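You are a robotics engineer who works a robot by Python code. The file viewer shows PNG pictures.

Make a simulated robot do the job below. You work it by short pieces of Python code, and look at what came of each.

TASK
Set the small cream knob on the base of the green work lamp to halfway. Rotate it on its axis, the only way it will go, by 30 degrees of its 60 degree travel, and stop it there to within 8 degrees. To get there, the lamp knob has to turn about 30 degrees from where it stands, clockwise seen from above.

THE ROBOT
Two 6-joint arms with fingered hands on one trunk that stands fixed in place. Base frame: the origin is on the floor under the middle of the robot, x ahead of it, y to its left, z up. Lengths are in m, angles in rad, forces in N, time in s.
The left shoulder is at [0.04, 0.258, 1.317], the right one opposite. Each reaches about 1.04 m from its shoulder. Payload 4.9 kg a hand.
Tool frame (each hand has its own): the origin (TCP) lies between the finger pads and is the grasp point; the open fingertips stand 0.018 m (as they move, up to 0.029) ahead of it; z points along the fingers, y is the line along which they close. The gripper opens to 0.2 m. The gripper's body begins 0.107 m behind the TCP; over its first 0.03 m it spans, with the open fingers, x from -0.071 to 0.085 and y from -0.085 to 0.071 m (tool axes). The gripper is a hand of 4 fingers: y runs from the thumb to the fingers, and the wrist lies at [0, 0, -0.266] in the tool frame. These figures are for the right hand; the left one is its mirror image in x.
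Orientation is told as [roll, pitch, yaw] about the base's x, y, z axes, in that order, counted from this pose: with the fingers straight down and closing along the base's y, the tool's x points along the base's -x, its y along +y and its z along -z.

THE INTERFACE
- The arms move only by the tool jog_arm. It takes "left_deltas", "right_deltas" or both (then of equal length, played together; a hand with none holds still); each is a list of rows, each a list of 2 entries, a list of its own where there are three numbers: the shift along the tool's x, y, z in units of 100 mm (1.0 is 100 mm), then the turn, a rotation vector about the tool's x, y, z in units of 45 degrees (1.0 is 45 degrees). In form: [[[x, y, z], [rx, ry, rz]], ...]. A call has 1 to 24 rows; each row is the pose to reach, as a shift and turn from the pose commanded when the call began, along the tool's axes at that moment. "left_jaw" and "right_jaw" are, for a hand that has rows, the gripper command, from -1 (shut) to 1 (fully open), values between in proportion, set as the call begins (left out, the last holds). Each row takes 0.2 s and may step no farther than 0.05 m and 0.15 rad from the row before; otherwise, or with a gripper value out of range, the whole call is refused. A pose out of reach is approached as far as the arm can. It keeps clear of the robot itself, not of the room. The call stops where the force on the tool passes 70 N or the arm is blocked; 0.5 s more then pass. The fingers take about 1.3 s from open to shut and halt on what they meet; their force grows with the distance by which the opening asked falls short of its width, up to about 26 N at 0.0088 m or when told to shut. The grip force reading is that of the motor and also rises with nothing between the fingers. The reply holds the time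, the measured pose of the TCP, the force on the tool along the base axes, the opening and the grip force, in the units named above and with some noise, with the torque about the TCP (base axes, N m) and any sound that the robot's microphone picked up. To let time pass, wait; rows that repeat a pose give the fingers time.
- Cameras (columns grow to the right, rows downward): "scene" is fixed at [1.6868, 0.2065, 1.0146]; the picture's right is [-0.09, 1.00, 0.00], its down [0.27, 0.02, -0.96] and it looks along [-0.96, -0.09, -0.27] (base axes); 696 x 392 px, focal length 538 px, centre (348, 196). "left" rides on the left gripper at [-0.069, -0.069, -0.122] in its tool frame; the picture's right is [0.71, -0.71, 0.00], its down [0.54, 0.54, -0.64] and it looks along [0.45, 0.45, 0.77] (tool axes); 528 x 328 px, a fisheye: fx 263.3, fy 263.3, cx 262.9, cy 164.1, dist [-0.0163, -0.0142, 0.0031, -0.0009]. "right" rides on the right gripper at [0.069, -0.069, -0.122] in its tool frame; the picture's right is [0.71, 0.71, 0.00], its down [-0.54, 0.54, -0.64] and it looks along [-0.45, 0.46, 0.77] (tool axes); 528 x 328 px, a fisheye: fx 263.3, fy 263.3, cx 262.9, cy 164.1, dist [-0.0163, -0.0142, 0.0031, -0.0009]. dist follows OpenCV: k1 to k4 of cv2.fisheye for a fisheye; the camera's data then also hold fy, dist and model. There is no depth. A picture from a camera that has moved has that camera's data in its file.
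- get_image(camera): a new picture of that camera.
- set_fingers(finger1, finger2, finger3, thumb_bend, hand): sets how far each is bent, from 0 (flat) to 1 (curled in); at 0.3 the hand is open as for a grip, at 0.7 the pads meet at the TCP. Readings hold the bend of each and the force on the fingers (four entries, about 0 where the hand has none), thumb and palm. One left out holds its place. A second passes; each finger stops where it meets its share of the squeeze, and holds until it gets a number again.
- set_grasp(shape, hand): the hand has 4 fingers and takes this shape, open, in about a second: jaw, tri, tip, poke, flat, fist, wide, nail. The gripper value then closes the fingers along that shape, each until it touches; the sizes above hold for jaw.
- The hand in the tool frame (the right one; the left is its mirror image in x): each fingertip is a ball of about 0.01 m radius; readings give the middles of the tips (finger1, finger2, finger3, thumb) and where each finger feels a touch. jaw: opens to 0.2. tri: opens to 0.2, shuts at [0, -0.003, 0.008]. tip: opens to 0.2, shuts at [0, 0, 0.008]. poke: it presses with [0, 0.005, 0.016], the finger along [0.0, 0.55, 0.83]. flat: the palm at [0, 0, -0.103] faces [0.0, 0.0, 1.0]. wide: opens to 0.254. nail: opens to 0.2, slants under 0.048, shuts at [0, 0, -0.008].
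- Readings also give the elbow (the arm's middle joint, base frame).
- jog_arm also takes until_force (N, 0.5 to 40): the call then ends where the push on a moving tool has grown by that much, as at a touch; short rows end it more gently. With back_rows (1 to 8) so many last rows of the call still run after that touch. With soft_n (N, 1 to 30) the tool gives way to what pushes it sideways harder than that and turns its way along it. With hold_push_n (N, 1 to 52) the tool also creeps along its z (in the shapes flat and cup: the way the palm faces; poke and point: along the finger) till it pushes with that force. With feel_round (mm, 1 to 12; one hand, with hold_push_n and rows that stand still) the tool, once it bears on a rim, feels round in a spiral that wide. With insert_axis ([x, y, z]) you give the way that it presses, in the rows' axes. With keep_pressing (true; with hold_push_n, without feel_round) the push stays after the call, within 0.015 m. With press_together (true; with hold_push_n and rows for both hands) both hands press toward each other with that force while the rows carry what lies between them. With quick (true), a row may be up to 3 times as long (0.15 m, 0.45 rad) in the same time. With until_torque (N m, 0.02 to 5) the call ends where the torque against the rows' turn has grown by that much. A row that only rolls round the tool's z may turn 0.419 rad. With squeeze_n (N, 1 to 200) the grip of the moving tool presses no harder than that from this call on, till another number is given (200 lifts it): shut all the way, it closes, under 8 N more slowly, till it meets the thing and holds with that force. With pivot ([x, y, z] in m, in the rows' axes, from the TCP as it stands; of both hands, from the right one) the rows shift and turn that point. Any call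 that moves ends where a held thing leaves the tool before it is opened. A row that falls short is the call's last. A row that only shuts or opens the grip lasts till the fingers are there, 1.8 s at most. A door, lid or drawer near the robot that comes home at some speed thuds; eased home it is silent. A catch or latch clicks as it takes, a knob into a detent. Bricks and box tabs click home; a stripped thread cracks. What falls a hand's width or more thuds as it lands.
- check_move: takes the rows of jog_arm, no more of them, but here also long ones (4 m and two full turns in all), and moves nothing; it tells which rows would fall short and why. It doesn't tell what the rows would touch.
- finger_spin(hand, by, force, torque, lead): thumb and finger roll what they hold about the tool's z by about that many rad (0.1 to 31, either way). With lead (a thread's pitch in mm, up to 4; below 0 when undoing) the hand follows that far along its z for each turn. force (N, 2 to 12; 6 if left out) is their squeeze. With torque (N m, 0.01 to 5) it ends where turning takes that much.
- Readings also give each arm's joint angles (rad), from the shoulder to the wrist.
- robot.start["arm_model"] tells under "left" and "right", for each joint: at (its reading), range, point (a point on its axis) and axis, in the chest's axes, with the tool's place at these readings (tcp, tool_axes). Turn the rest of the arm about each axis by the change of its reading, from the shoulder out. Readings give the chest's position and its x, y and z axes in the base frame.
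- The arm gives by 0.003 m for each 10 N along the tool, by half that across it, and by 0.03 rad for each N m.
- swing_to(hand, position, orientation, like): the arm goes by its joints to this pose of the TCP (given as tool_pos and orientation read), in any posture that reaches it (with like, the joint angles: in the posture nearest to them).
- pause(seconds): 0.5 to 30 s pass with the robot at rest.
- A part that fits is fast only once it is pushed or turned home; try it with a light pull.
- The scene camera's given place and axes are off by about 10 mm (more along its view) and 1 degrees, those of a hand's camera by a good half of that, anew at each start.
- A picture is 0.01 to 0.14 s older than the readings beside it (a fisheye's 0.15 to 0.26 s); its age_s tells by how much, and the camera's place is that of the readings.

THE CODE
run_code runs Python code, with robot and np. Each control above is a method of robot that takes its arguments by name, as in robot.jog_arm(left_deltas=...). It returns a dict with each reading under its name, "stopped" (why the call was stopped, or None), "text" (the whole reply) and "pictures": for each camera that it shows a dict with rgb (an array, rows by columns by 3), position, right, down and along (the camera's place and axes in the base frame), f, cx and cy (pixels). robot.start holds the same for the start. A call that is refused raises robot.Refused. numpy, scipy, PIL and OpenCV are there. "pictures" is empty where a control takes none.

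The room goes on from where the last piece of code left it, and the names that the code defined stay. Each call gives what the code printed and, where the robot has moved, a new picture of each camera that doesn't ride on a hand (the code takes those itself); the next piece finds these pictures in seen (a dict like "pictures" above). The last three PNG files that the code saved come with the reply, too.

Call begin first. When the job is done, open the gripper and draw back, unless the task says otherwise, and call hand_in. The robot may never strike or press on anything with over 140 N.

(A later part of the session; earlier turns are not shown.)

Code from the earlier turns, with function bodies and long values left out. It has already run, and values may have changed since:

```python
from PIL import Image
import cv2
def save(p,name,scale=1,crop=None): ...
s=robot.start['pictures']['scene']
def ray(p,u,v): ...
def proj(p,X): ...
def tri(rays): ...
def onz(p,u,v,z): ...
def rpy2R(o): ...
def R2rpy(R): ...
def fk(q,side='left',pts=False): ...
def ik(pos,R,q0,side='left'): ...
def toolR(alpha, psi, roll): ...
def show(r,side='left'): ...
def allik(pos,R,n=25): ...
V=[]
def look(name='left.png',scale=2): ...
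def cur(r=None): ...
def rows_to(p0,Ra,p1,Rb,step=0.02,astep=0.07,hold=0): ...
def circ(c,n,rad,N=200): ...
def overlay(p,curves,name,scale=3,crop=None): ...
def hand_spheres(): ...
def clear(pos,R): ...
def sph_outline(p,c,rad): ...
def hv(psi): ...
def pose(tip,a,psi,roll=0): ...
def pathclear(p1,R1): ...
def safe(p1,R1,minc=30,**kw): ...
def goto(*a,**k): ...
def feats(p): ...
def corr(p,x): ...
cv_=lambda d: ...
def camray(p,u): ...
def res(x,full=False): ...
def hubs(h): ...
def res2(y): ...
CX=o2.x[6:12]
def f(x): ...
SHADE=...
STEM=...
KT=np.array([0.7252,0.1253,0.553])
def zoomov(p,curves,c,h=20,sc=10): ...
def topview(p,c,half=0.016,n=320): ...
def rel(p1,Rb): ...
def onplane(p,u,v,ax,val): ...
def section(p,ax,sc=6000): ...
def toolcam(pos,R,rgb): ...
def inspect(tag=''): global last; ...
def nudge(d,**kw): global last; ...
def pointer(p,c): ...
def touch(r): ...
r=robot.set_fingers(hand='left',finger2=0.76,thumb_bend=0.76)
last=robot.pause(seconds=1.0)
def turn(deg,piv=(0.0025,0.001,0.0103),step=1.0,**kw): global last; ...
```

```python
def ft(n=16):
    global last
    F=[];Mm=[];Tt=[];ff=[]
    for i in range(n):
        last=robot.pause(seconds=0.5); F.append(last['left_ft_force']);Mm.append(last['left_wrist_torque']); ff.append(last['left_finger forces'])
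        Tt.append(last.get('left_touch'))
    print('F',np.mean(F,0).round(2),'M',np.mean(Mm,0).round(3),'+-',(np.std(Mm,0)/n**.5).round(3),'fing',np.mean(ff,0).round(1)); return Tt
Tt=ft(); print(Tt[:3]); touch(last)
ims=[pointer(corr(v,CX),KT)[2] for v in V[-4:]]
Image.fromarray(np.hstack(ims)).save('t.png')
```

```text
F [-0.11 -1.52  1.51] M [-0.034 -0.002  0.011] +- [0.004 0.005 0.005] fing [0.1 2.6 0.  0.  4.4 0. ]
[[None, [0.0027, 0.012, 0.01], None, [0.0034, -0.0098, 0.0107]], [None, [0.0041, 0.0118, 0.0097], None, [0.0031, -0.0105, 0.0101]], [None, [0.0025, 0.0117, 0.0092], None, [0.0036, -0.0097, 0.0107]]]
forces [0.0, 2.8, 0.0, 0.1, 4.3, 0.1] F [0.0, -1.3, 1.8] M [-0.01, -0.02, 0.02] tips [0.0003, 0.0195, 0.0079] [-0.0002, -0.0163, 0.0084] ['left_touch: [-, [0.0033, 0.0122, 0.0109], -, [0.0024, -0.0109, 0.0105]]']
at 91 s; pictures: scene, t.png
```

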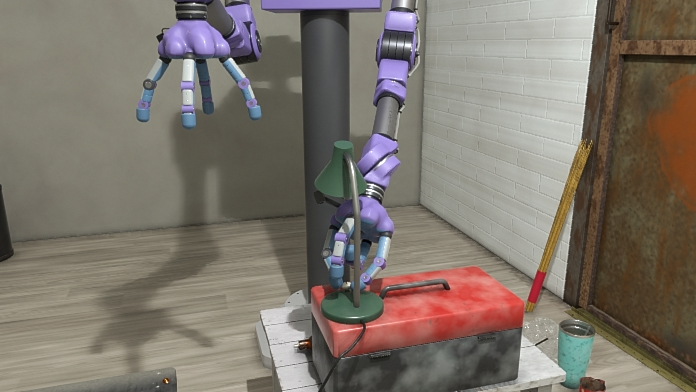

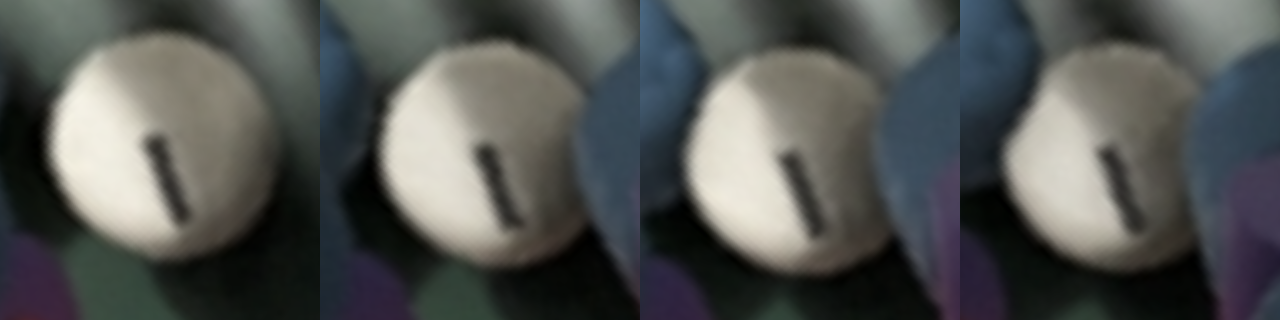

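```python
turn(-8,until_force=5)
_=inspect(); Tt=ft(10); print(np.mean([t[1] for t in Tt],0),np.mean([t[3] for t in Tt],0))
```

```text
stopped None yaw -24.9 [0.489, -0.073, 0.0, 0.49, 0.798, -0.41, 0.67]
forces [0.0, 3.5, 0.1, 0.0, 5.2, 0.0] F [-0.8, -1.7, 3.6] M [-0.03, -0.02, 0.0] tips [0.0003, 0.0195, 0.0079] [-0.0002, -0.0163, 0.0084] ['left_touch: [-, [0.0033, 0.0124, 0.0106], -, [0.003, -0.0102, 0.0095]]']
pointer 191.5 [0.7212 0.1222] pinch centre [0.7246 0.1224 0.556 ]
t 94.6 stopped None
  tool_pos [0.7196, 0.1247, 0.5618]
  orientation [-0.003, -0.756, -0.435]
  ft_force [-1.9, -0.4, 3.4]
  wrist_torque [-0.03, -0.03, 0.0]
  gripper_width 0.0468
  grip_force 4.2
  bend [0.5, 0.67, 1.0, 0.68]
  finger forces [0.0, 3.4, 0.0, 0.0, 4.9, 0.0]
  fingertips [[-0.0595, 0.0005, 0.0079], [0.0003, 0.0195, 0.0079], [-0.0262, -0.0004, -0.0581], [-0.0002, -0.0163, 0.0084]]
  joint angles [0.487, -0.073, 0.0, 0.49, 0.796, -0.41, 0.67]
F [-0.38 -0.8   3.17] M [-0.02  -0.012  0.014] +- [0.007 0.007 0.006] fing [0.1 3.5 0.  0.  5.  0. ]
[0.003  0.012  0.0102] [ 0.0031 -0.0091  0.0099]
at 100 s; pictures: scene, v.png, a.png, o1.png
```

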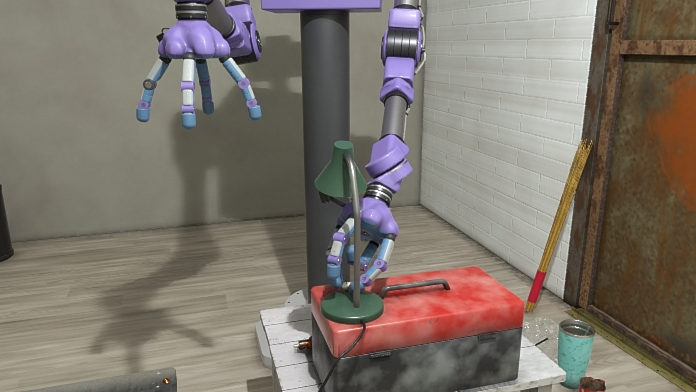

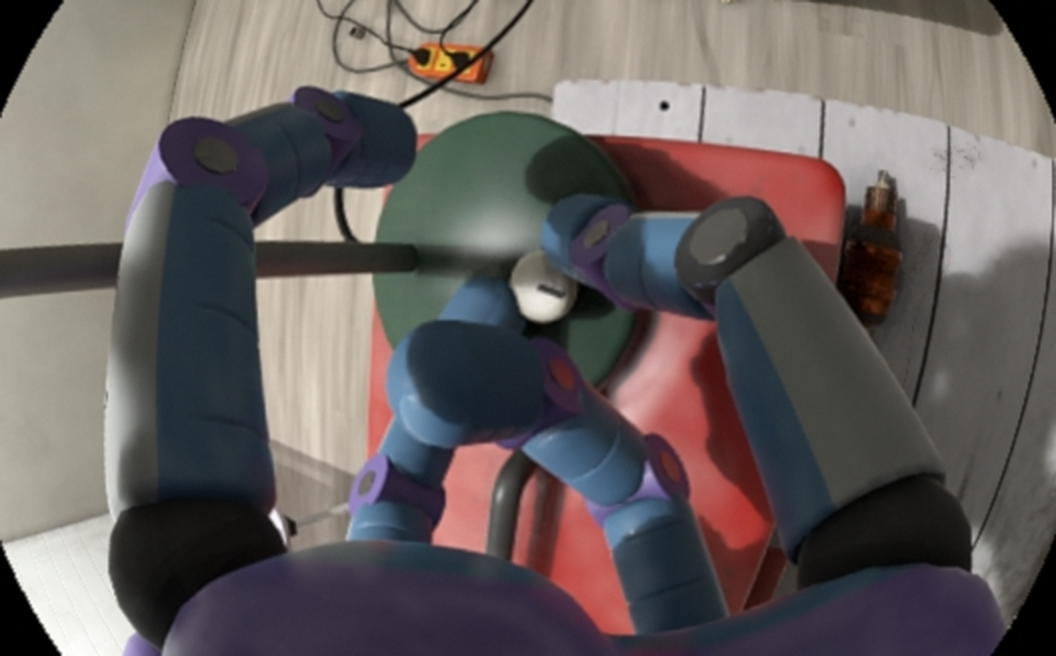

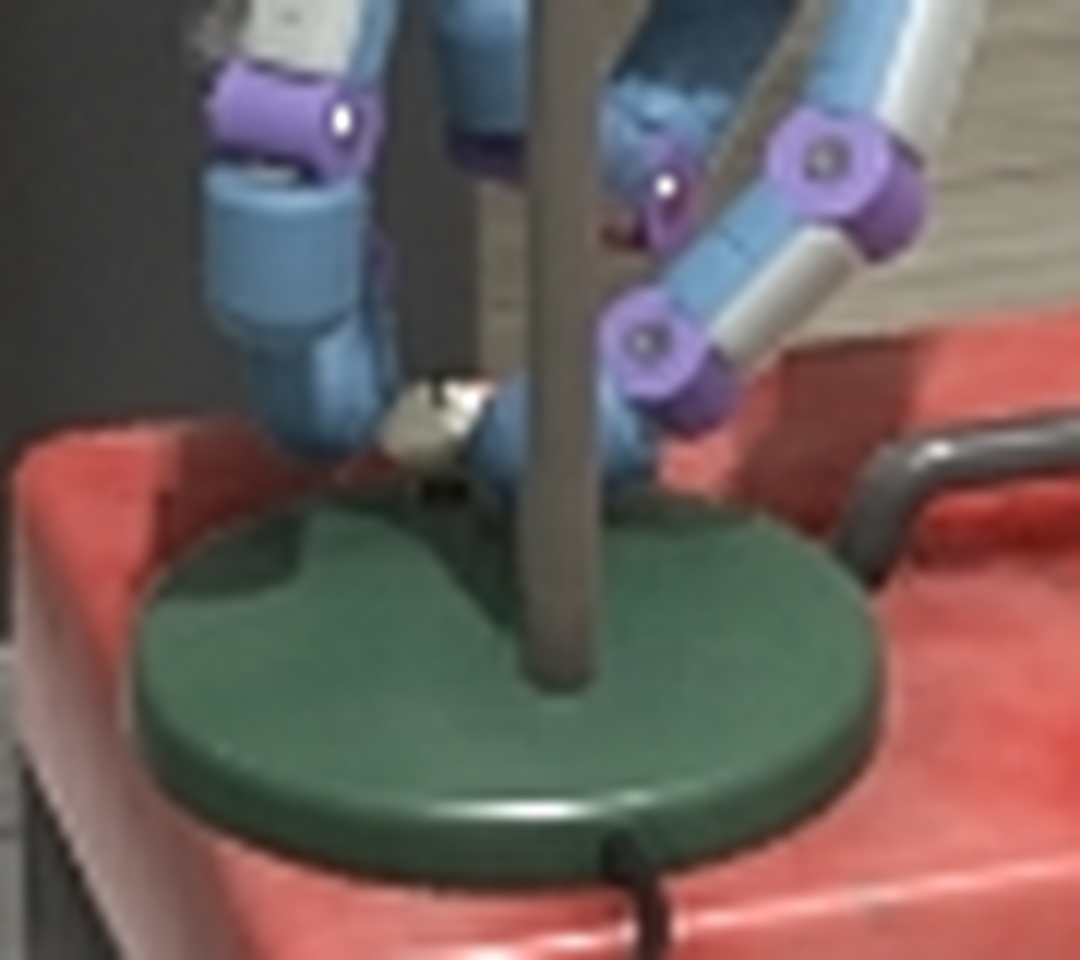

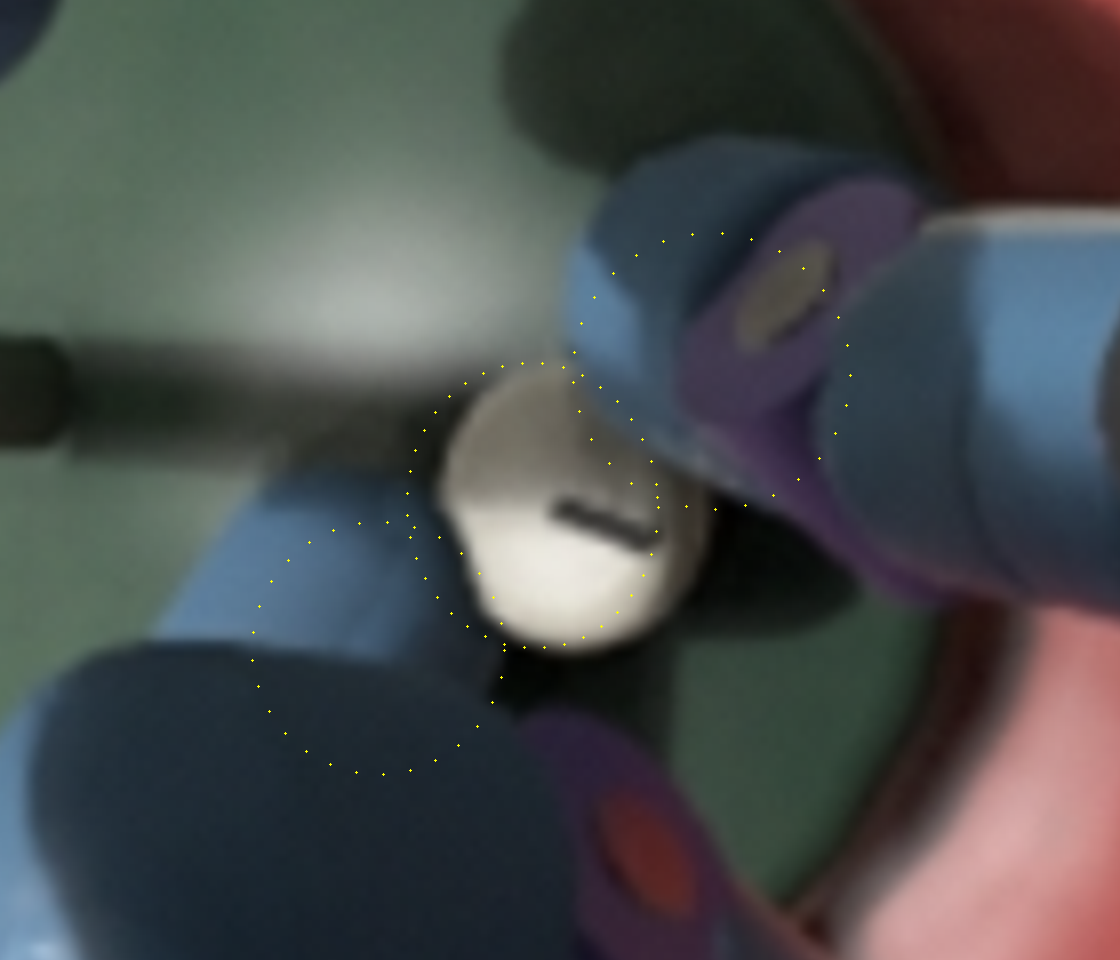

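```python
def meas(n=2):
    global last
    last=robot.pause(seconds=0.5); pos,R=cur(last); out=[]
    for i in range(n):
        p=robot.get_image(camera='left')['pictures']['left']; out.append(pointer(toolcam(pos,R,p['rgb']),KT))
    V.append(p); save(p,'v.png',4,(160,60,380,220))
    a=np.mean([x[0] for x in out]); print('pointer',round(a,1),'turned',round(200.7-a,1),'at',out[0][1],'pinch',pos+0.008*R[:,2],'yaw',round(np.degrees(last['left_orientation'][2]),1)); return a
r=robot.set_fingers(hand='left',finger2=0.625,thumb_bend=0.625); touch(r); last=robot.pause(seconds=0.5); touch(last)
meas()
turn(16,step=1.5,until_force=3)
meas()
```

```text
forces [0.0, 0.2, 0.0, 0.0, 0.1, 0.1] F [-0.3, -0.3, -0.6] M [0.01, -0.01, 0.0] tips [-0.0001, 0.0249, 0.0063] [-0.0004, -0.0303, 0.0087] []
forces [0.0, 0.3, 0.0, 0.0, 0.1, 0.0] F [-0.2, -0.8, 0.7] M [0.02, -0.01, 0.0] tips [-0.0014, 0.0283, 0.0076] [-0.0004, -0.0303, 0.0087] ['left_touch: [-, [0.0049, 0.0258, 0.0188], -, -]']
pointer 192.6 turned 8.1 at [0.7215 0.1232] pinch [0.7247 0.1231 0.5557] yaw -25.0
stopped None yaw -8.6 [0.436, -0.143, 0.0, 0.559, -0.03, -0.29, 1.59]
forces [0.1, 0.0, 0.1, 0.0, 0.0, 0.0] F [0.0, 0.2, -0.3] M [0.0, 0.0, -0.02] tips [0.0003, 0.0303, 0.0086] [-0.0001, -0.0301, 0.0084] []
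pointer 193.1 turned 7.6 at [0.7208 0.1257] pinch [0.7245 0.1248 0.5559] yaw -8.6
at 105 s; pictures: scene, v.png
```

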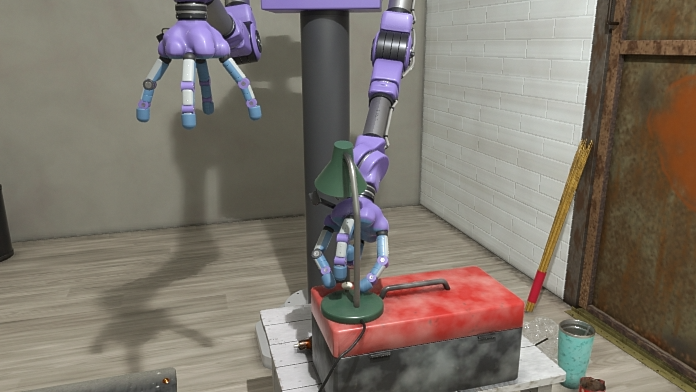

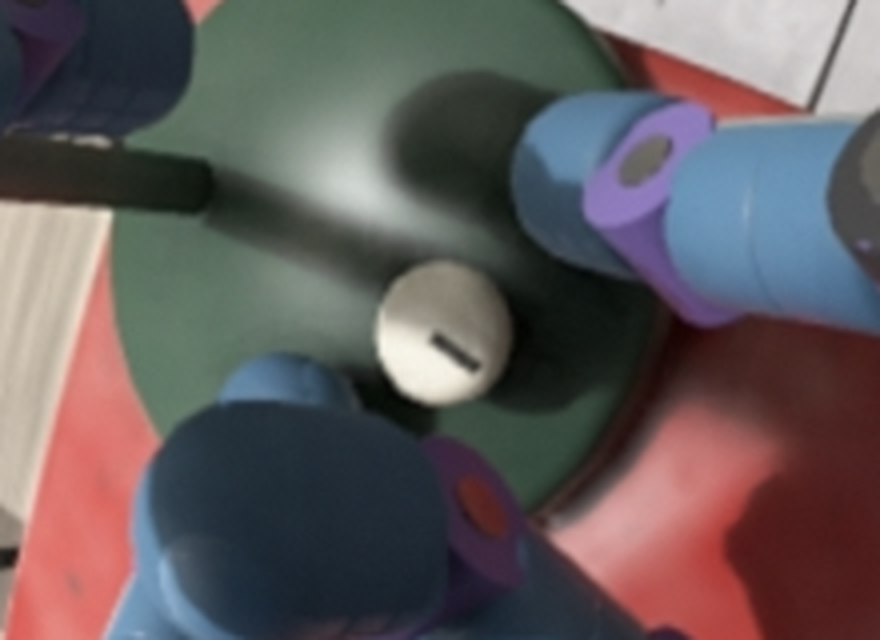

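```python
def grip():
    global last
    r=robot.set_fingers(hand='left',finger2=0.76,thumb_bend=0.76)
    last=robot.pause(seconds=2.0); touch(last)
def release():
    global last
    r=robot.set_fingers(hand='left',finger2=0.625,thumb_bend=0.625); last=robot.pause(seconds=0.7); touch(last)
grip(); meas()
turn(-9,until_force=5); meas()
turn(-9,until_force=5); meas()
```

```text
forces [0.0, 3.8, 0.0, 0.1, 6.6, 0.0] F [-1.2, -2.8, 4.1] M [-0.01, 0.0, -0.01] tips [-0.0001, 0.022, 0.0091] [-0.0003, -0.0118, 0.009] ['left_touch: [-, [0.003, 0.0153, 0.0108], -, [0.0023, -0.0055, 0.0098]]']
pointer 194.3 turned 6.4 at [0.7233 0.1281] pinch [0.725  0.1236 0.5583] yaw -8.5
stopped None yaw -17.4 [0.445, -0.105, 0.0, 0.557, 0.489, -0.344, 1.018]
forces [0.0, 3.8, 0.0, 0.0, 5.5, 0.0] F [-2.2, -1.0, 3.3] M [0.0, 0.02, 0.04] tips [0.0008, 0.0225, 0.0082] [-0.0005, -0.0126, 0.0079] ['left_touch: [-, [0.0033, 0.016, 0.0118], -, [0.0036, -0.0048, 0.01]]']
pointer 185.5 turned 15.2 at [0.7214 0.1288] pinch [0.7239 0.1243 0.5574] yaw -17.4
stopped None yaw -26.6 [0.497, -0.066, 0.0, 0.478, 0.86, -0.436, 0.604]
forces [0.1, 4.3, 0.0, 0.0, 5.5, 0.0] F [-1.5, -1.0, 4.1] M [0.01, -0.03, 0.0] tips [0.0008, 0.0225, 0.0082] [-0.0007, -0.0109, 0.0078] ['left_touch: [-, [0.0042, 0.0172, 0.0119], -, [0.0029, -0.0053, 0.0098]]']
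pointer 175.1 turned 25.6 at [0.7209 0.1295] pinch [0.723  0.1243 0.5561] yaw -26.6
at 115 s; pictures: scene, v.png
```

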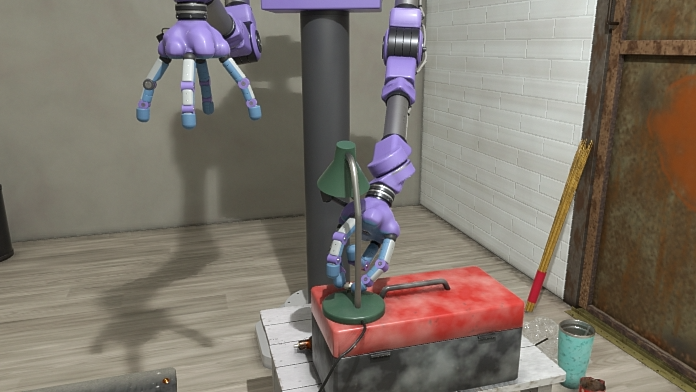

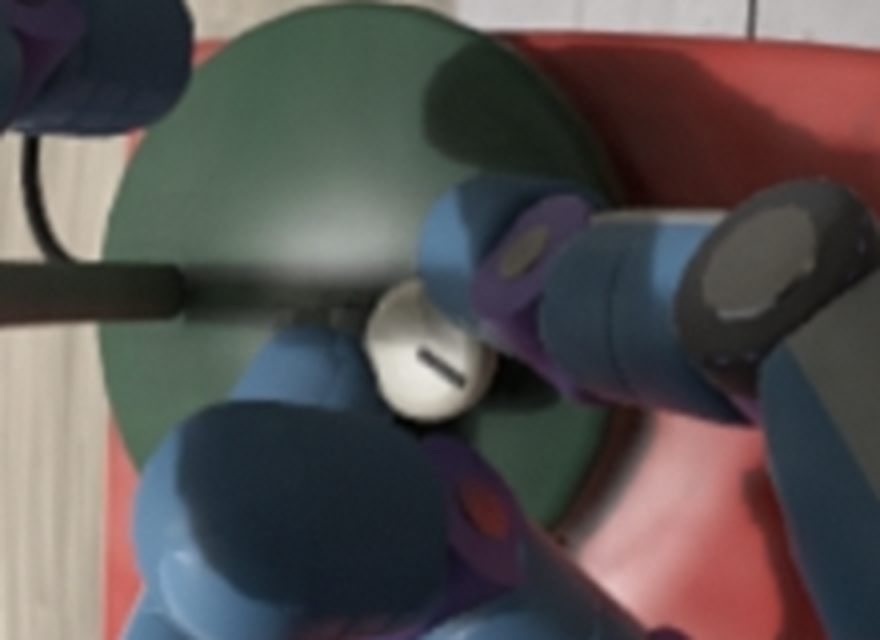

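```python
r=robot.set_fingers(hand='left',finger2=0.60,thumb_bend=0.62); last=robot.pause(seconds=1.0); touch(last)
turn(16,step=1.5,until_force=3)
meas()
pos,R=cur(last); tcN=toolcam(pos,R,V[-1]['rgb'])
def plan(p,z,c=(0.755,0.138),half=0.075,n=750):
    return topview(p,np.array([c[0],c[1],z]),half,n)[0]
i0=9  # open-finger view before any turning
print(len(V),[round(pointer(corr(v,CX),KT)[0],1) for v in V[7:]])
Image.fromarray(np.hstack([plan(corr(V[i0],CX),0.5395),plan(corr(V[-1],CX),0.5395)])).save('t.png')
sc=robot.get_image(camera='scene')['pictures']['scene']
a=np.array(Image.fromarray(s['rgb']).crop((305,130,395,330)).resize((450,1000),Image.BICUBIC));b=np.array(Image.fromarray(sc['rgb']).crop((305,130,395,330)).resize((450,1000),Image.BICUBIC))
Image.fromarray(np.hstack([a,b])).save('a.png')
```

```text
forces [0.1, 3.0, 0.1, 0.1, 0.0, 0.1] F [0.8, 1.0, 3.1] M [0.07, -0.09, -0.01] tips [0.0002, 0.0333, 0.01] [0.0, -0.029, 0.0085] ['left_touch: [-, [0.0046, 0.0323, 0.0227], -, -]']
stopped stopped in row 8 (left hand): the force on the tool changed by as much as was asked; the commanded pose now lies on the row's line, as far along as the tool got yaw -17.4 [0.449, -0.106, 0.0, 0.548, 0.461, -0.333, 1.04]
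forces [0.1, 2.2, 0.0, 0.0, 0.0, 0.0] F [0.1, 0.1, 2.5] M [0.06, -0.01, -0.01] tips [0.0016, 0.031, 0.0088] [0.0, -0.029, 0.0085] ['left_touch: [-, [0.007, 0.0297, 0.0203], -, -]']
pointer 175.7 turned 25.0 at [0.7233 0.1301] pinch [0.7252 0.125  0.5562] yaw -16.8
21 [np.float64(200.6), np.float64(200.6), np.float64(199.9), np.float64(199.9), np.float64(200.5), np.float64(201.9), np.float64(200.9), np.float64(191.5), np.float64(192.5), np.float64(193.0), np.float64(194.3), np.float64(185.6), np.float64(175.2), np.float64(175.8)]
at 120 s; pictures: scene, v.png, t.png, a.png
```

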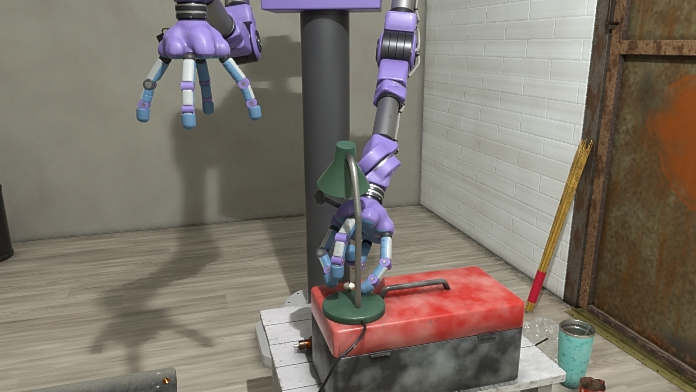

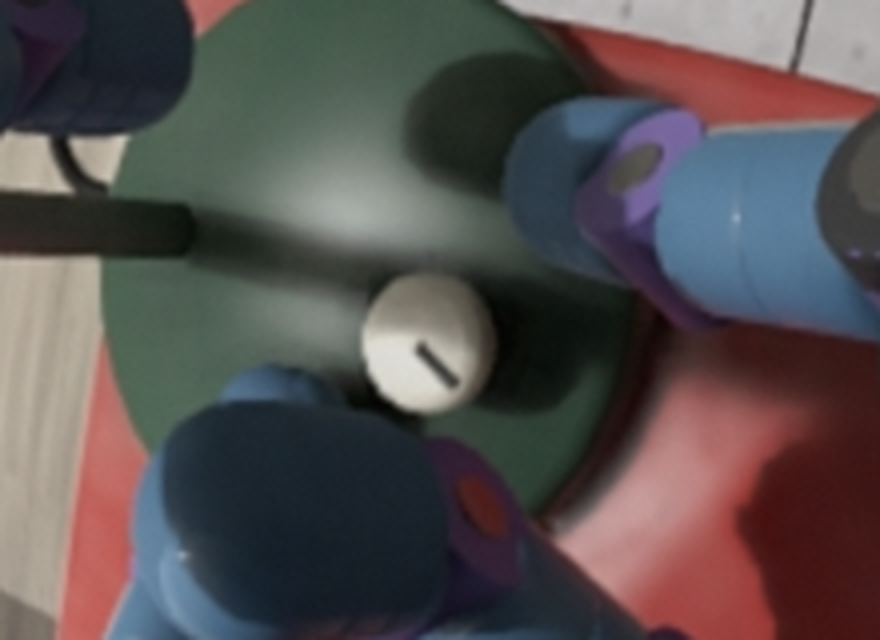

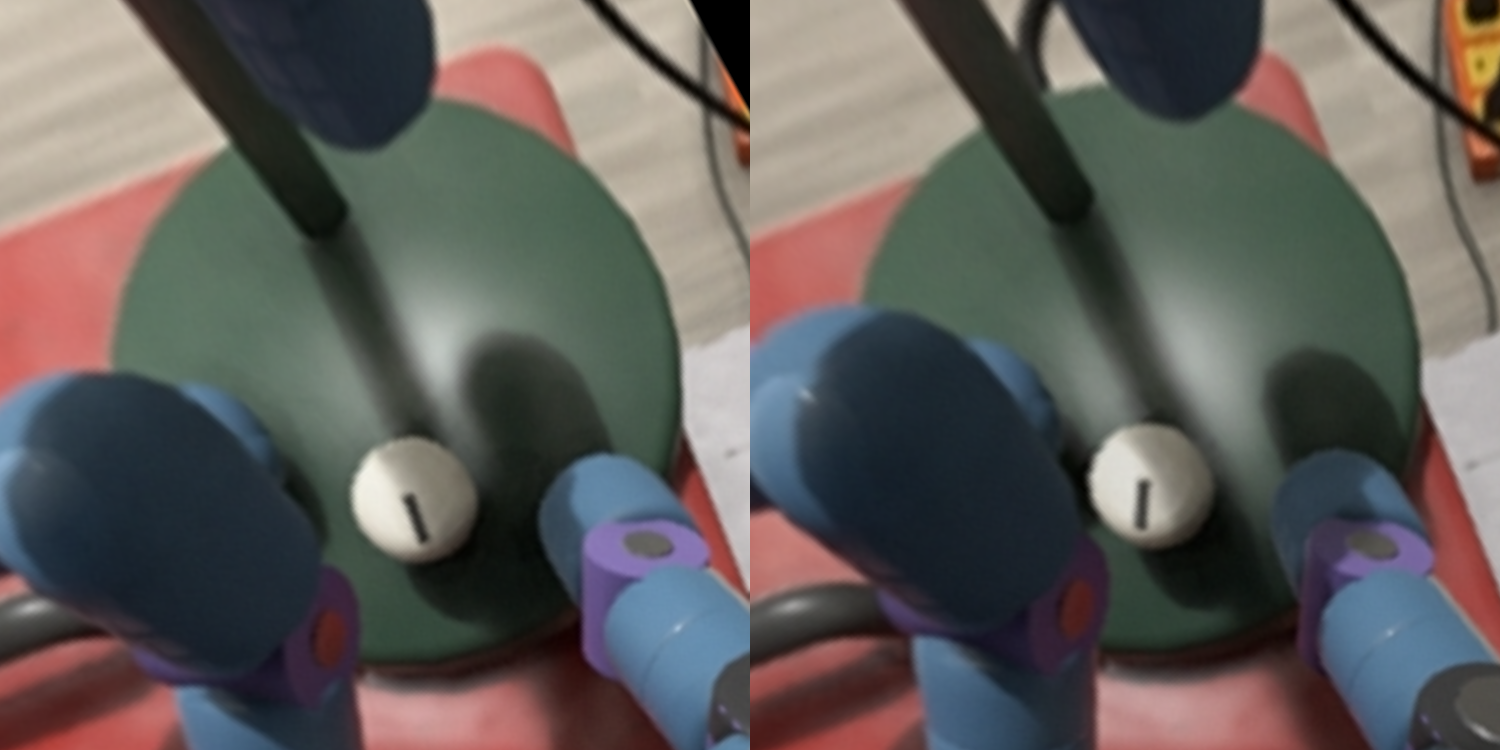

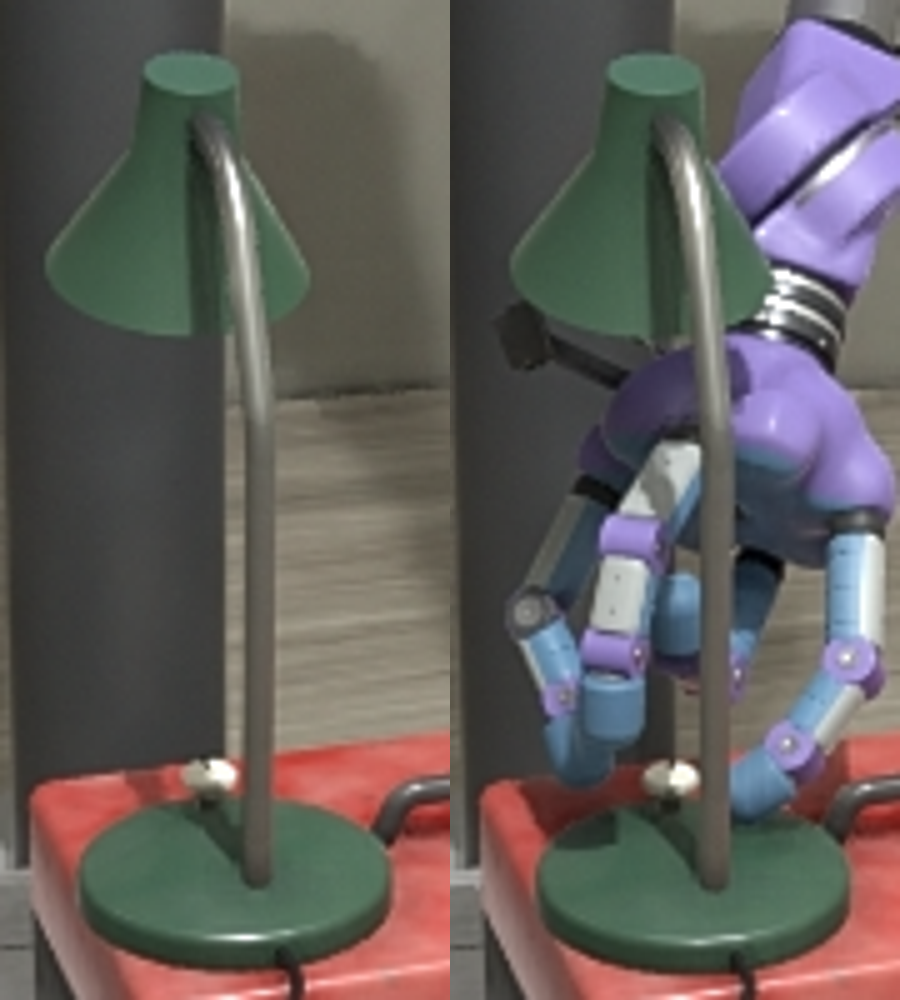

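```python
nudge([0,0,0.0025],squeeze_n=7); touch(last)
nudge([0.001,0.0045,0.0]); touch(last)
turn(6,step=1.5,until_force=3)
_=inspect(); touch(last)
```

```text
tip [0.7239 0.1256 0.5571] None [0.4, 0.6, 0.1]
forces [0.0, 0.1, 0.0, 0.0, 0.0, 0.0] F [0.4, 0.6, 0.1] M [0.02, -0.02, -0.02] tips [-0.0008, 0.0348, 0.0079] [0.0, -0.029, 0.0085] []
tip [0.7249 0.1307 0.5573] None [-0.6, -0.5, -0.2]
forces [0.1, 0.0, 0.0, 0.2, 0.0, 0.0] F [-0.6, -0.5, -0.2] M [0.0, 0.02, -0.01] tips [0.0001, 0.0343, 0.0077] [0.0, -0.029, 0.0085] []
stopped None yaw -10.6 [0.419, -0.129, 0.0, 0.599, 0.11, -0.318, 1.443]
forces [0.0, 0.0, 0.1, 0.1, 0.0, 0.0] F [-0.2, 0.2, -0.3] M [-0.02, -0.05, 0.0] tips [0.0001, 0.0343, 0.0077] [0.0006, -0.0304, 0.008] []
pointer 175.2 [0.7225 0.1305] pinch centre [0.7246 0.1294 0.559 ]
t 124.6 stopped None
  tool_pos [0.7192, 0.1304, 0.5648]
  orientation [-0.005, -0.754, -0.185]
  ft_force [-0.4, 0.1, 0.2]
  wrist_torque [-0.01, 0.0, 0.0]
  gripper_width 0.0518
  grip_force 0.1
  bend [0.5, 0.6, 1.0, 0.62]
  finger forces [0.1, 0.0, 0.0, 0.0, 0.0, 0.1]
  fingertips [[-0.0595, 0.0005, 0.0079], [0.0001, 0.0343, 0.0077], [-0.0262, -0.0004, -0.0581], [0.0006, -0.0304, 0.008]]
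  joint angles [0.419, -0.129, 0.0, 0.599, 0.11, -0.318, 1.443]
forces [0.1, 0.0, 0.0, 0.0, 0.0, 0.1] F [-0.4, 0.1, 0.2] M [-0.01, 0.0, 0.0] tips [0.0001, 0.0343, 0.0077] [0.0006, -0.0304, 0.008] []
at 125 s; pictures: scene, v.png, a.png, o1.png
```

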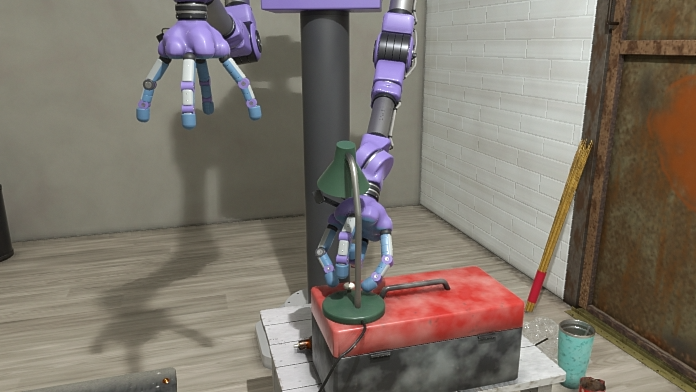

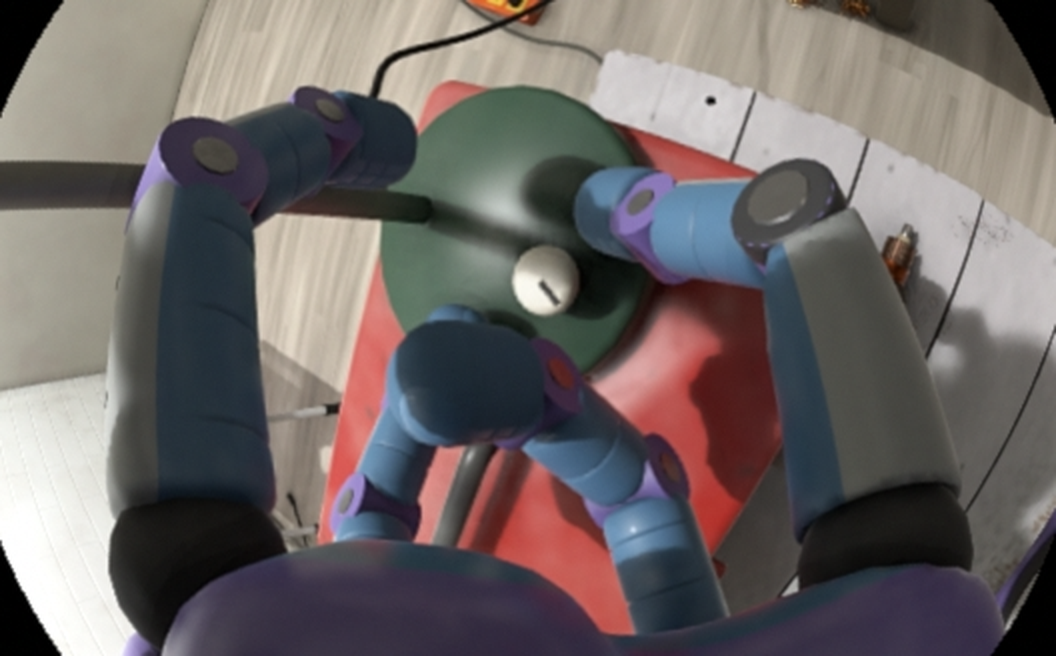

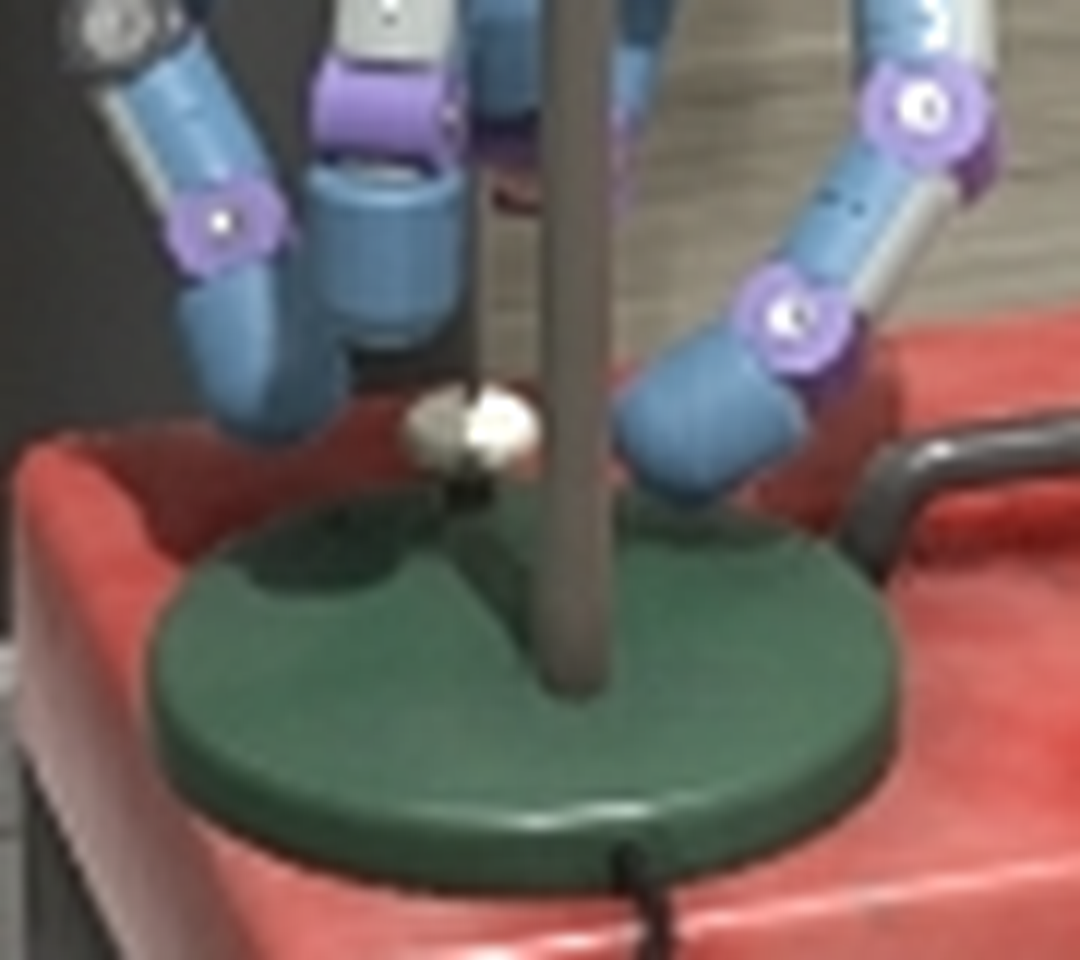

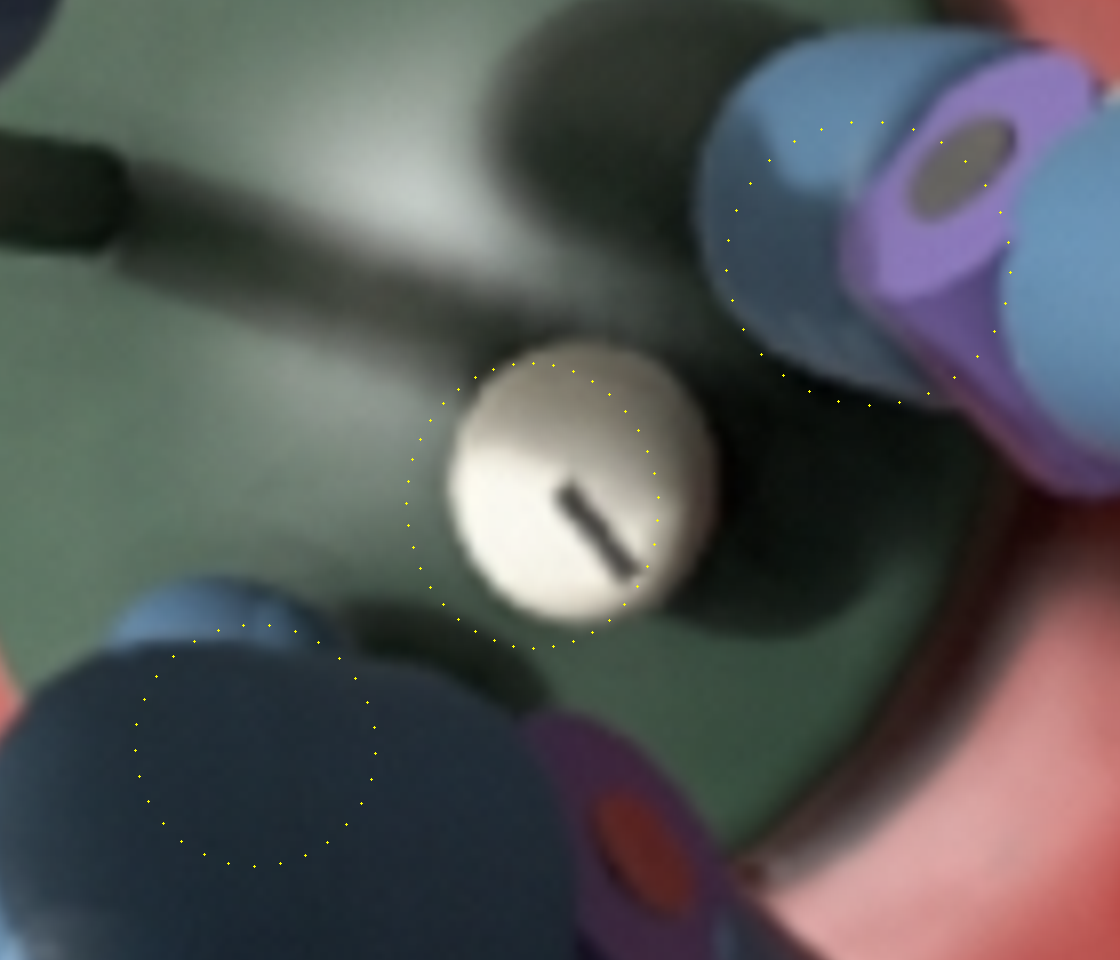

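```python
r=robot.set_fingers(hand='left',finger2=0.635,thumb_bend=0.635); last=robot.pause(seconds=0.5); touch(last)
nudge([0.001,0.0,-0.0015],squeeze_n=7); touch(last)
grip(); meas()
turn(-6,until_force=4); meas()
```

```text
forces [0.0, 0.0, 0.0, 0.1, 0.0, 0.1] F [0.6, 0.2, 0.5] M [0.02, -0.01, 0.0] tips [0.0005, 0.027, 0.0086] [0.0001, -0.0275, 0.0078] []
tip [0.7259 0.1289 0.5564] None [0.4, 0.3, 0.4]
forces [0.0, 0.1, 0.0, 0.0, 0.0, 0.1] F [0.4, 0.3, 0.4] M [-0.04, 0.04, 0.0] tips [0.0005, 0.027, 0.0086] [0.0001, -0.0275, 0.0078] []
forces [0.0, 1.3, 0.1, 0.0, 3.8, 0.0] F [-0.1, -2.3, 1.2] M [-0.05, 0.0, -0.02] tips [-0.0005, 0.02, 0.0079] [-0.0003, -0.0147, 0.0081] ['left_touch: [-, [0.0039, 0.0117, 0.0112], -, [0.003, -0.008, 0.0101]]']
pointer 174.0 turned 26.7 at [0.7224 0.1312] pinch [0.7253 0.1291 0.5572] yaw -10.6
stopped None yaw -16.4 [0.445, -0.103, 0.0, 0.559, 0.435, -0.337, 1.079]
forces [0.0, 2.4, 0.0, 0.0, 2.9, 0.0] F [0.2, -0.4, 2.1] M [-0.02, -0.02, 0.05] tips [-0.0001, 0.0199, 0.0076] [-0.0003, -0.0147, 0.0081] ['left_touch: [-, [0.0027, 0.0117, 0.0093], -, [0.0027, -0.008, 0.0097]]']
pointer 173.7 turned 27.0 at [0.7239 0.1334] pinch [0.7261 0.1307 0.5575] yaw -16.4
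at 133 s; pictures: scene, v.png
```

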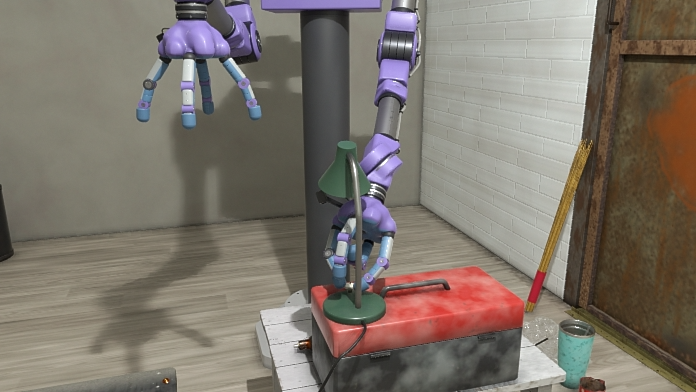

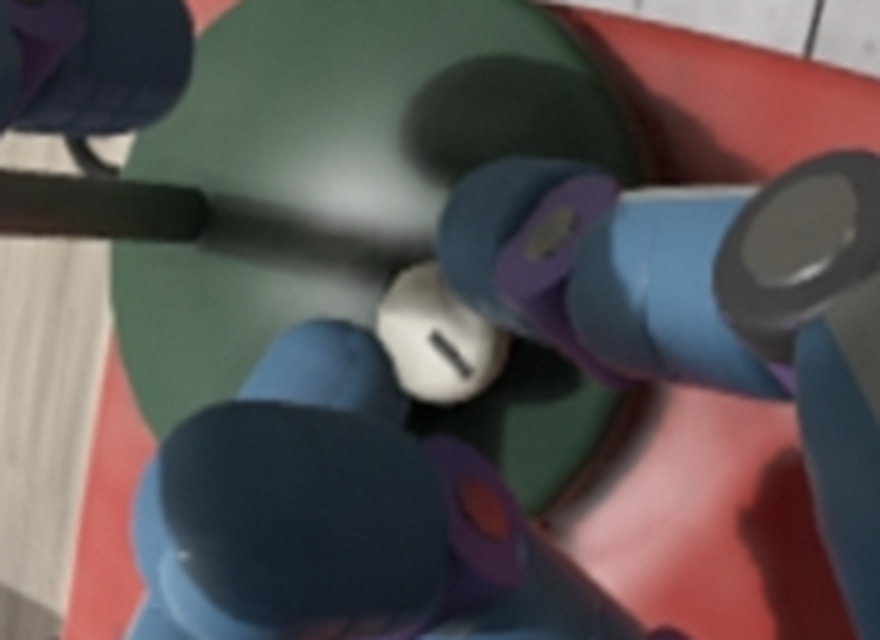

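```python
def lampfeat(rgb):
    im=rgb.astype(float); g=im[...,1]-(im[...,0]+im[...,2])/2
    x=np.arange(im.shape[1])
    w=np.clip(g[143:149,328:361].mean(0),0,None); w=np.clip(w/np.percentile(w,75),0,1); w[w<0.15]=0; a=(w*x[328:361]).sum()/w.sum()
    pr_=g[297:304,348:368].mean(0); w=np.clip((np.percentile(pr_,75)-pr_)/(np.percentile(pr_,75)-pr_.min()),0,1); w[w<0.25]=0; b=(w*x[348:368]).sum()/w.sum()
    return a,b
L0=lampfeat(s['rgb']); print(L0)
def lamprot():
    L=np.mean([lampfeat(robot.get_image(camera='scene')['pictures']['scene']['rgb']) for i in range(3)],0)
    d=L-np.array(L0); rot=(d[0]-d[1])*1.32
    print('shade/stem shift px',d.round(2),'lamp cw rot',round(rot,1)); return rot
def both():
    a=meas(); rot=lamprot(); print('==> knob relative to lamp, cw:',round(200.7-a-rot,1)); return 200.7-a-rot
both()
turn(-5,until_force=4); both()
```

```text
(np.float64(343.26872478512547), np.float64(354.69683504126226))
pointer 173.1 turned 27.6 at [0.7238 0.1334] pinch [0.7261 0.1307 0.5575] yaw -16.4
shade/stem shift px [3.47 1.67] lamp cw rot 2.4
==> knob relative to lamp, cw: 25.2
stopped None yaw -21.5 [0.464, -0.08, 0.0, 0.531, 0.675, -0.387, 0.817]
forces [0.0, 1.8, 0.0, 0.1, 3.9, 0.1] F [1.3, -1.8, 1.9] M [-0.05, -0.01, -0.02] tips [-0.0001, 0.0199, 0.0076] [-0.0003, -0.0147, 0.0081] ['left_touch: [-, [0.0029, 0.012, 0.01], -, [0.0031, -0.0078, 0.0093]]']
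pointer 168.8 turned 31.9 at [0.7234 0.1319] pinch [0.7258 0.1298 0.556 ] yaw -21.5
shade/stem shift px [3.58 1.89] lamp cw rot 2.2
==> knob relative to lamp, cw: 29.7
at 136 s; pictures: scene, v.png
```

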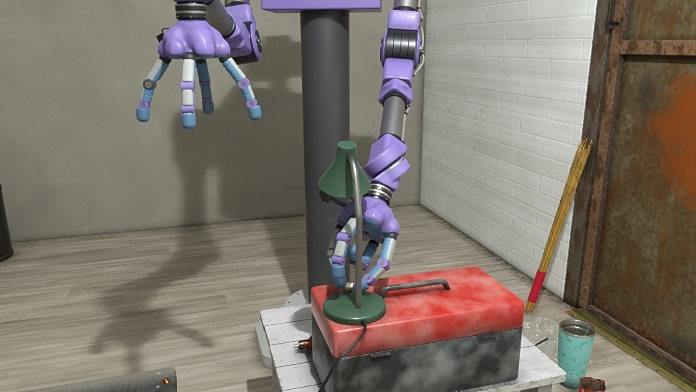

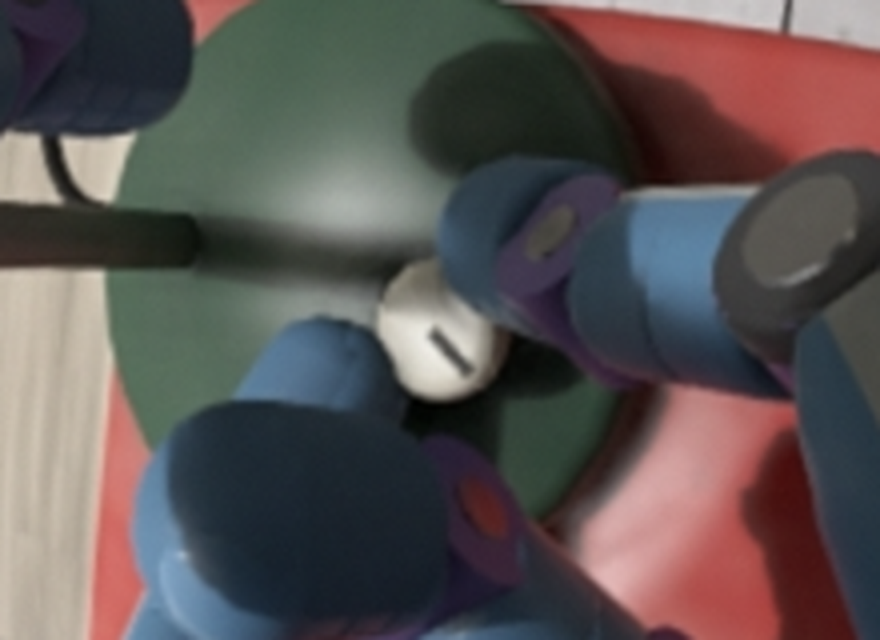

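```python
turn(-1.2,step=0.6,until_force=4); both()
r=robot.set_fingers(hand='left',finger2=0.63,thumb_bend=0.63); last=robot.pause(seconds=1.0); touch(last)
nudge([0,0,0.003]); touch(last)
r=robot.set_fingers(hand='left',finger2=0.59,thumb_bend=0.59); last=robot.pause(seconds=0.7); touch(last)
both()
```

```text
stopped None yaw -22.8 [0.471, -0.073, 0.0, 0.522, 0.731, -0.401, 0.756]
forces [0.0, 1.6, 0.0, 0.0, 3.3, 0.0] F [0.3, -2.5, 1.4] M [0.0, -0.04, -0.03] tips [-0.0001, 0.0199, 0.0076] [-0.0003, -0.0147, 0.0081] ['left_touch: [-, [0.0026, 0.0118, 0.0089], -, [0.0027, -0.0088, 0.0106]]']
pointer 168.7 turned 32.0 at [0.7236 0.1325] pinch [0.7258 0.13   0.5568] yaw -22.8
shade/stem shift px [4.05 2.19] lamp cw rot 2.4
==> knob relative to lamp, cw: 29.6
forces [0.0, 0.0, 0.0, 0.1, 0.0, 0.0] F [0.0, -0.2, 0.1] M [-0.02, 0.01, -0.01] tips [-0.0003, 0.0264, 0.0075] [0.0, -0.0276, 0.0082] []
tip [0.7259 0.1309 0.5587] None [0.2, 0.4, -0.4]
forces [0.1, 0.1, 0.1, 0.0, 0.0, 0.0] F [0.2, 0.4, -0.4] M [-0.02, 0.01, 0.0] tips [-0.0003, 0.0264, 0.0075] [0.0, -0.0276, 0.0082] []
forces [0.0, 0.0, 0.0, 0.0, 0.1, 0.1] F [0.1, 0.0, 0.0] M [-0.01, 0.0, 0.0] tips [-0.0002, 0.037, 0.0082] [-0.0004, -0.0367, 0.0078] []
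pointer 167.5 turned 33.2 at [0.724  0.1334] pinch [0.7261 0.131  0.5589] yaw -22.8
shade/stem shift px [4.14 2.23] lamp cw rot 2.5
==> knob relative to lamp, cw: 30.7
at 143 s; pictures: scene, v.png
```

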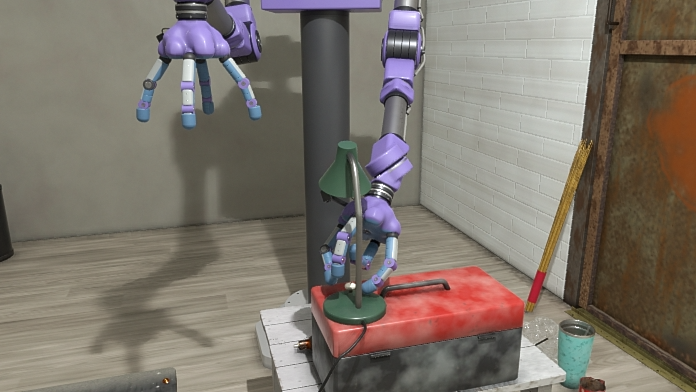

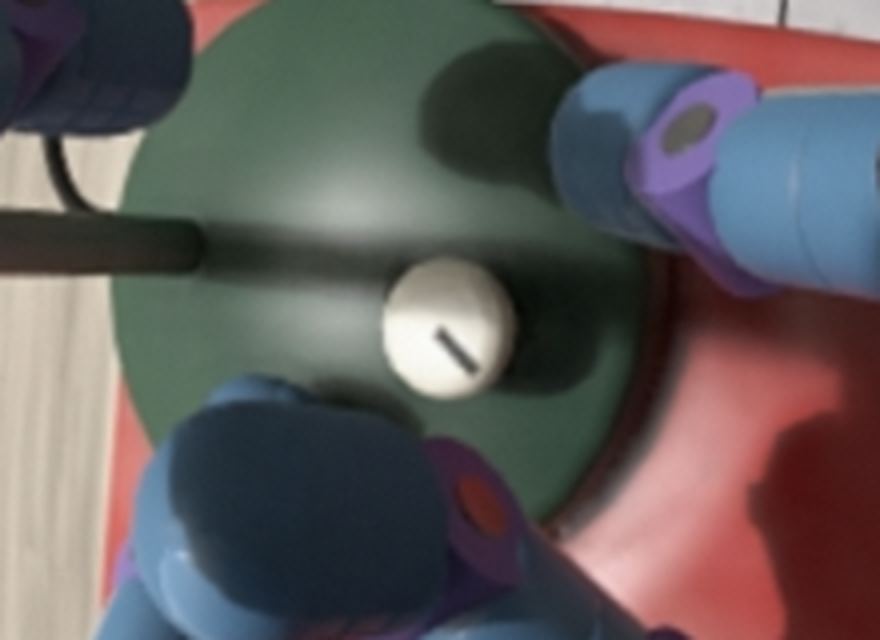

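```python
SHADE=SHADE+[0.001,0.008,0]; STEM=STEM+[0.001,0.004,0]
KT=np.array([0.7275,0.1325,0.553]); G2=np.array([0.726,0.131,0.559])
safe(*pose(G2-0.04*hv(-15)+[0,0,0.002],45,-15),minc=12,step=0.005,astep=0.02,until_force=3); touch(last)
both(); pa=V[-1]; pos,R=cur(last); tcA=toolcam(pos,R,pa['rgb'])
safe(*pose(G2-0.085*hv(-10)+[0,0,0.01],45,-20),minc=25,step=0.008,astep=0.03,until_force=3); touch(last)
both()
ims=[topview(corr(V[7],CX),np.array([0.7252,0.1253,0.553]),0.02,450)[0],topview(tcA,KT,0.02,450)[0],topview(corr(V[-1],CX),KT,0.02,450)[0]]
Image.fromarray(np.hstack(ims)).save('t.png')
```

```text
clear (np.int64(20), np.int64(28))
goto: stopped None pos [0.6811 0.1413 0.5673] err mm [-0.8 -1.5  0.6] ang err 0.32 F [0.0, -0.1, 0.5] q [0.244, -0.103, 0.0, 0.855, 0.379, -0.415, 1.176]
forces [0.0, 0.1, 0.1, 0.0, 0.0, 0.0] F [0.0, -0.1, 0.5] M [0.0, -0.02, 0.0] tips [-0.0002, 0.037, 0.0082] [-0.0004, -0.0367, 0.0078] []
pointer 169.6 turned 31.1 at [0.724  0.1328] pinch [0.6868 0.14   0.5618] yaw -15.2
shade/stem shift px [4.07 2.04] lamp cw rot 2.7
==> knob relative to lamp, cw: 28.4
clear (np.int64(30), np.int64(50))
goto: stopped None pos [0.637  0.1484 0.5748] err mm [0.  0.7 0.1] ang err 0.18 F [1.3, 0.0, -0.2] q [0.096, -0.077, 0.0, 1.068, 0.56, -0.531, 1.018]
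forces [0.1, 0.1, 0.0, 0.0, 0.0, 0.0] F [1.3, 0.0, -0.2] M [-0.02, 0.0, 0.02] tips [-0.0002, 0.037, 0.0082] [-0.0004, -0.0367, 0.0078] []
pointer 167.2 turned 33.5 at [0.7238 0.1318] pinch [0.6432 0.1451 0.5688] yaw -20.2
shade/stem shift px [3.97 2.  ] lamp cw rot 2.6
==> knob relative to lamp, cw: 30.8
at 149 s; pictures: scene, v.png, t.png
```

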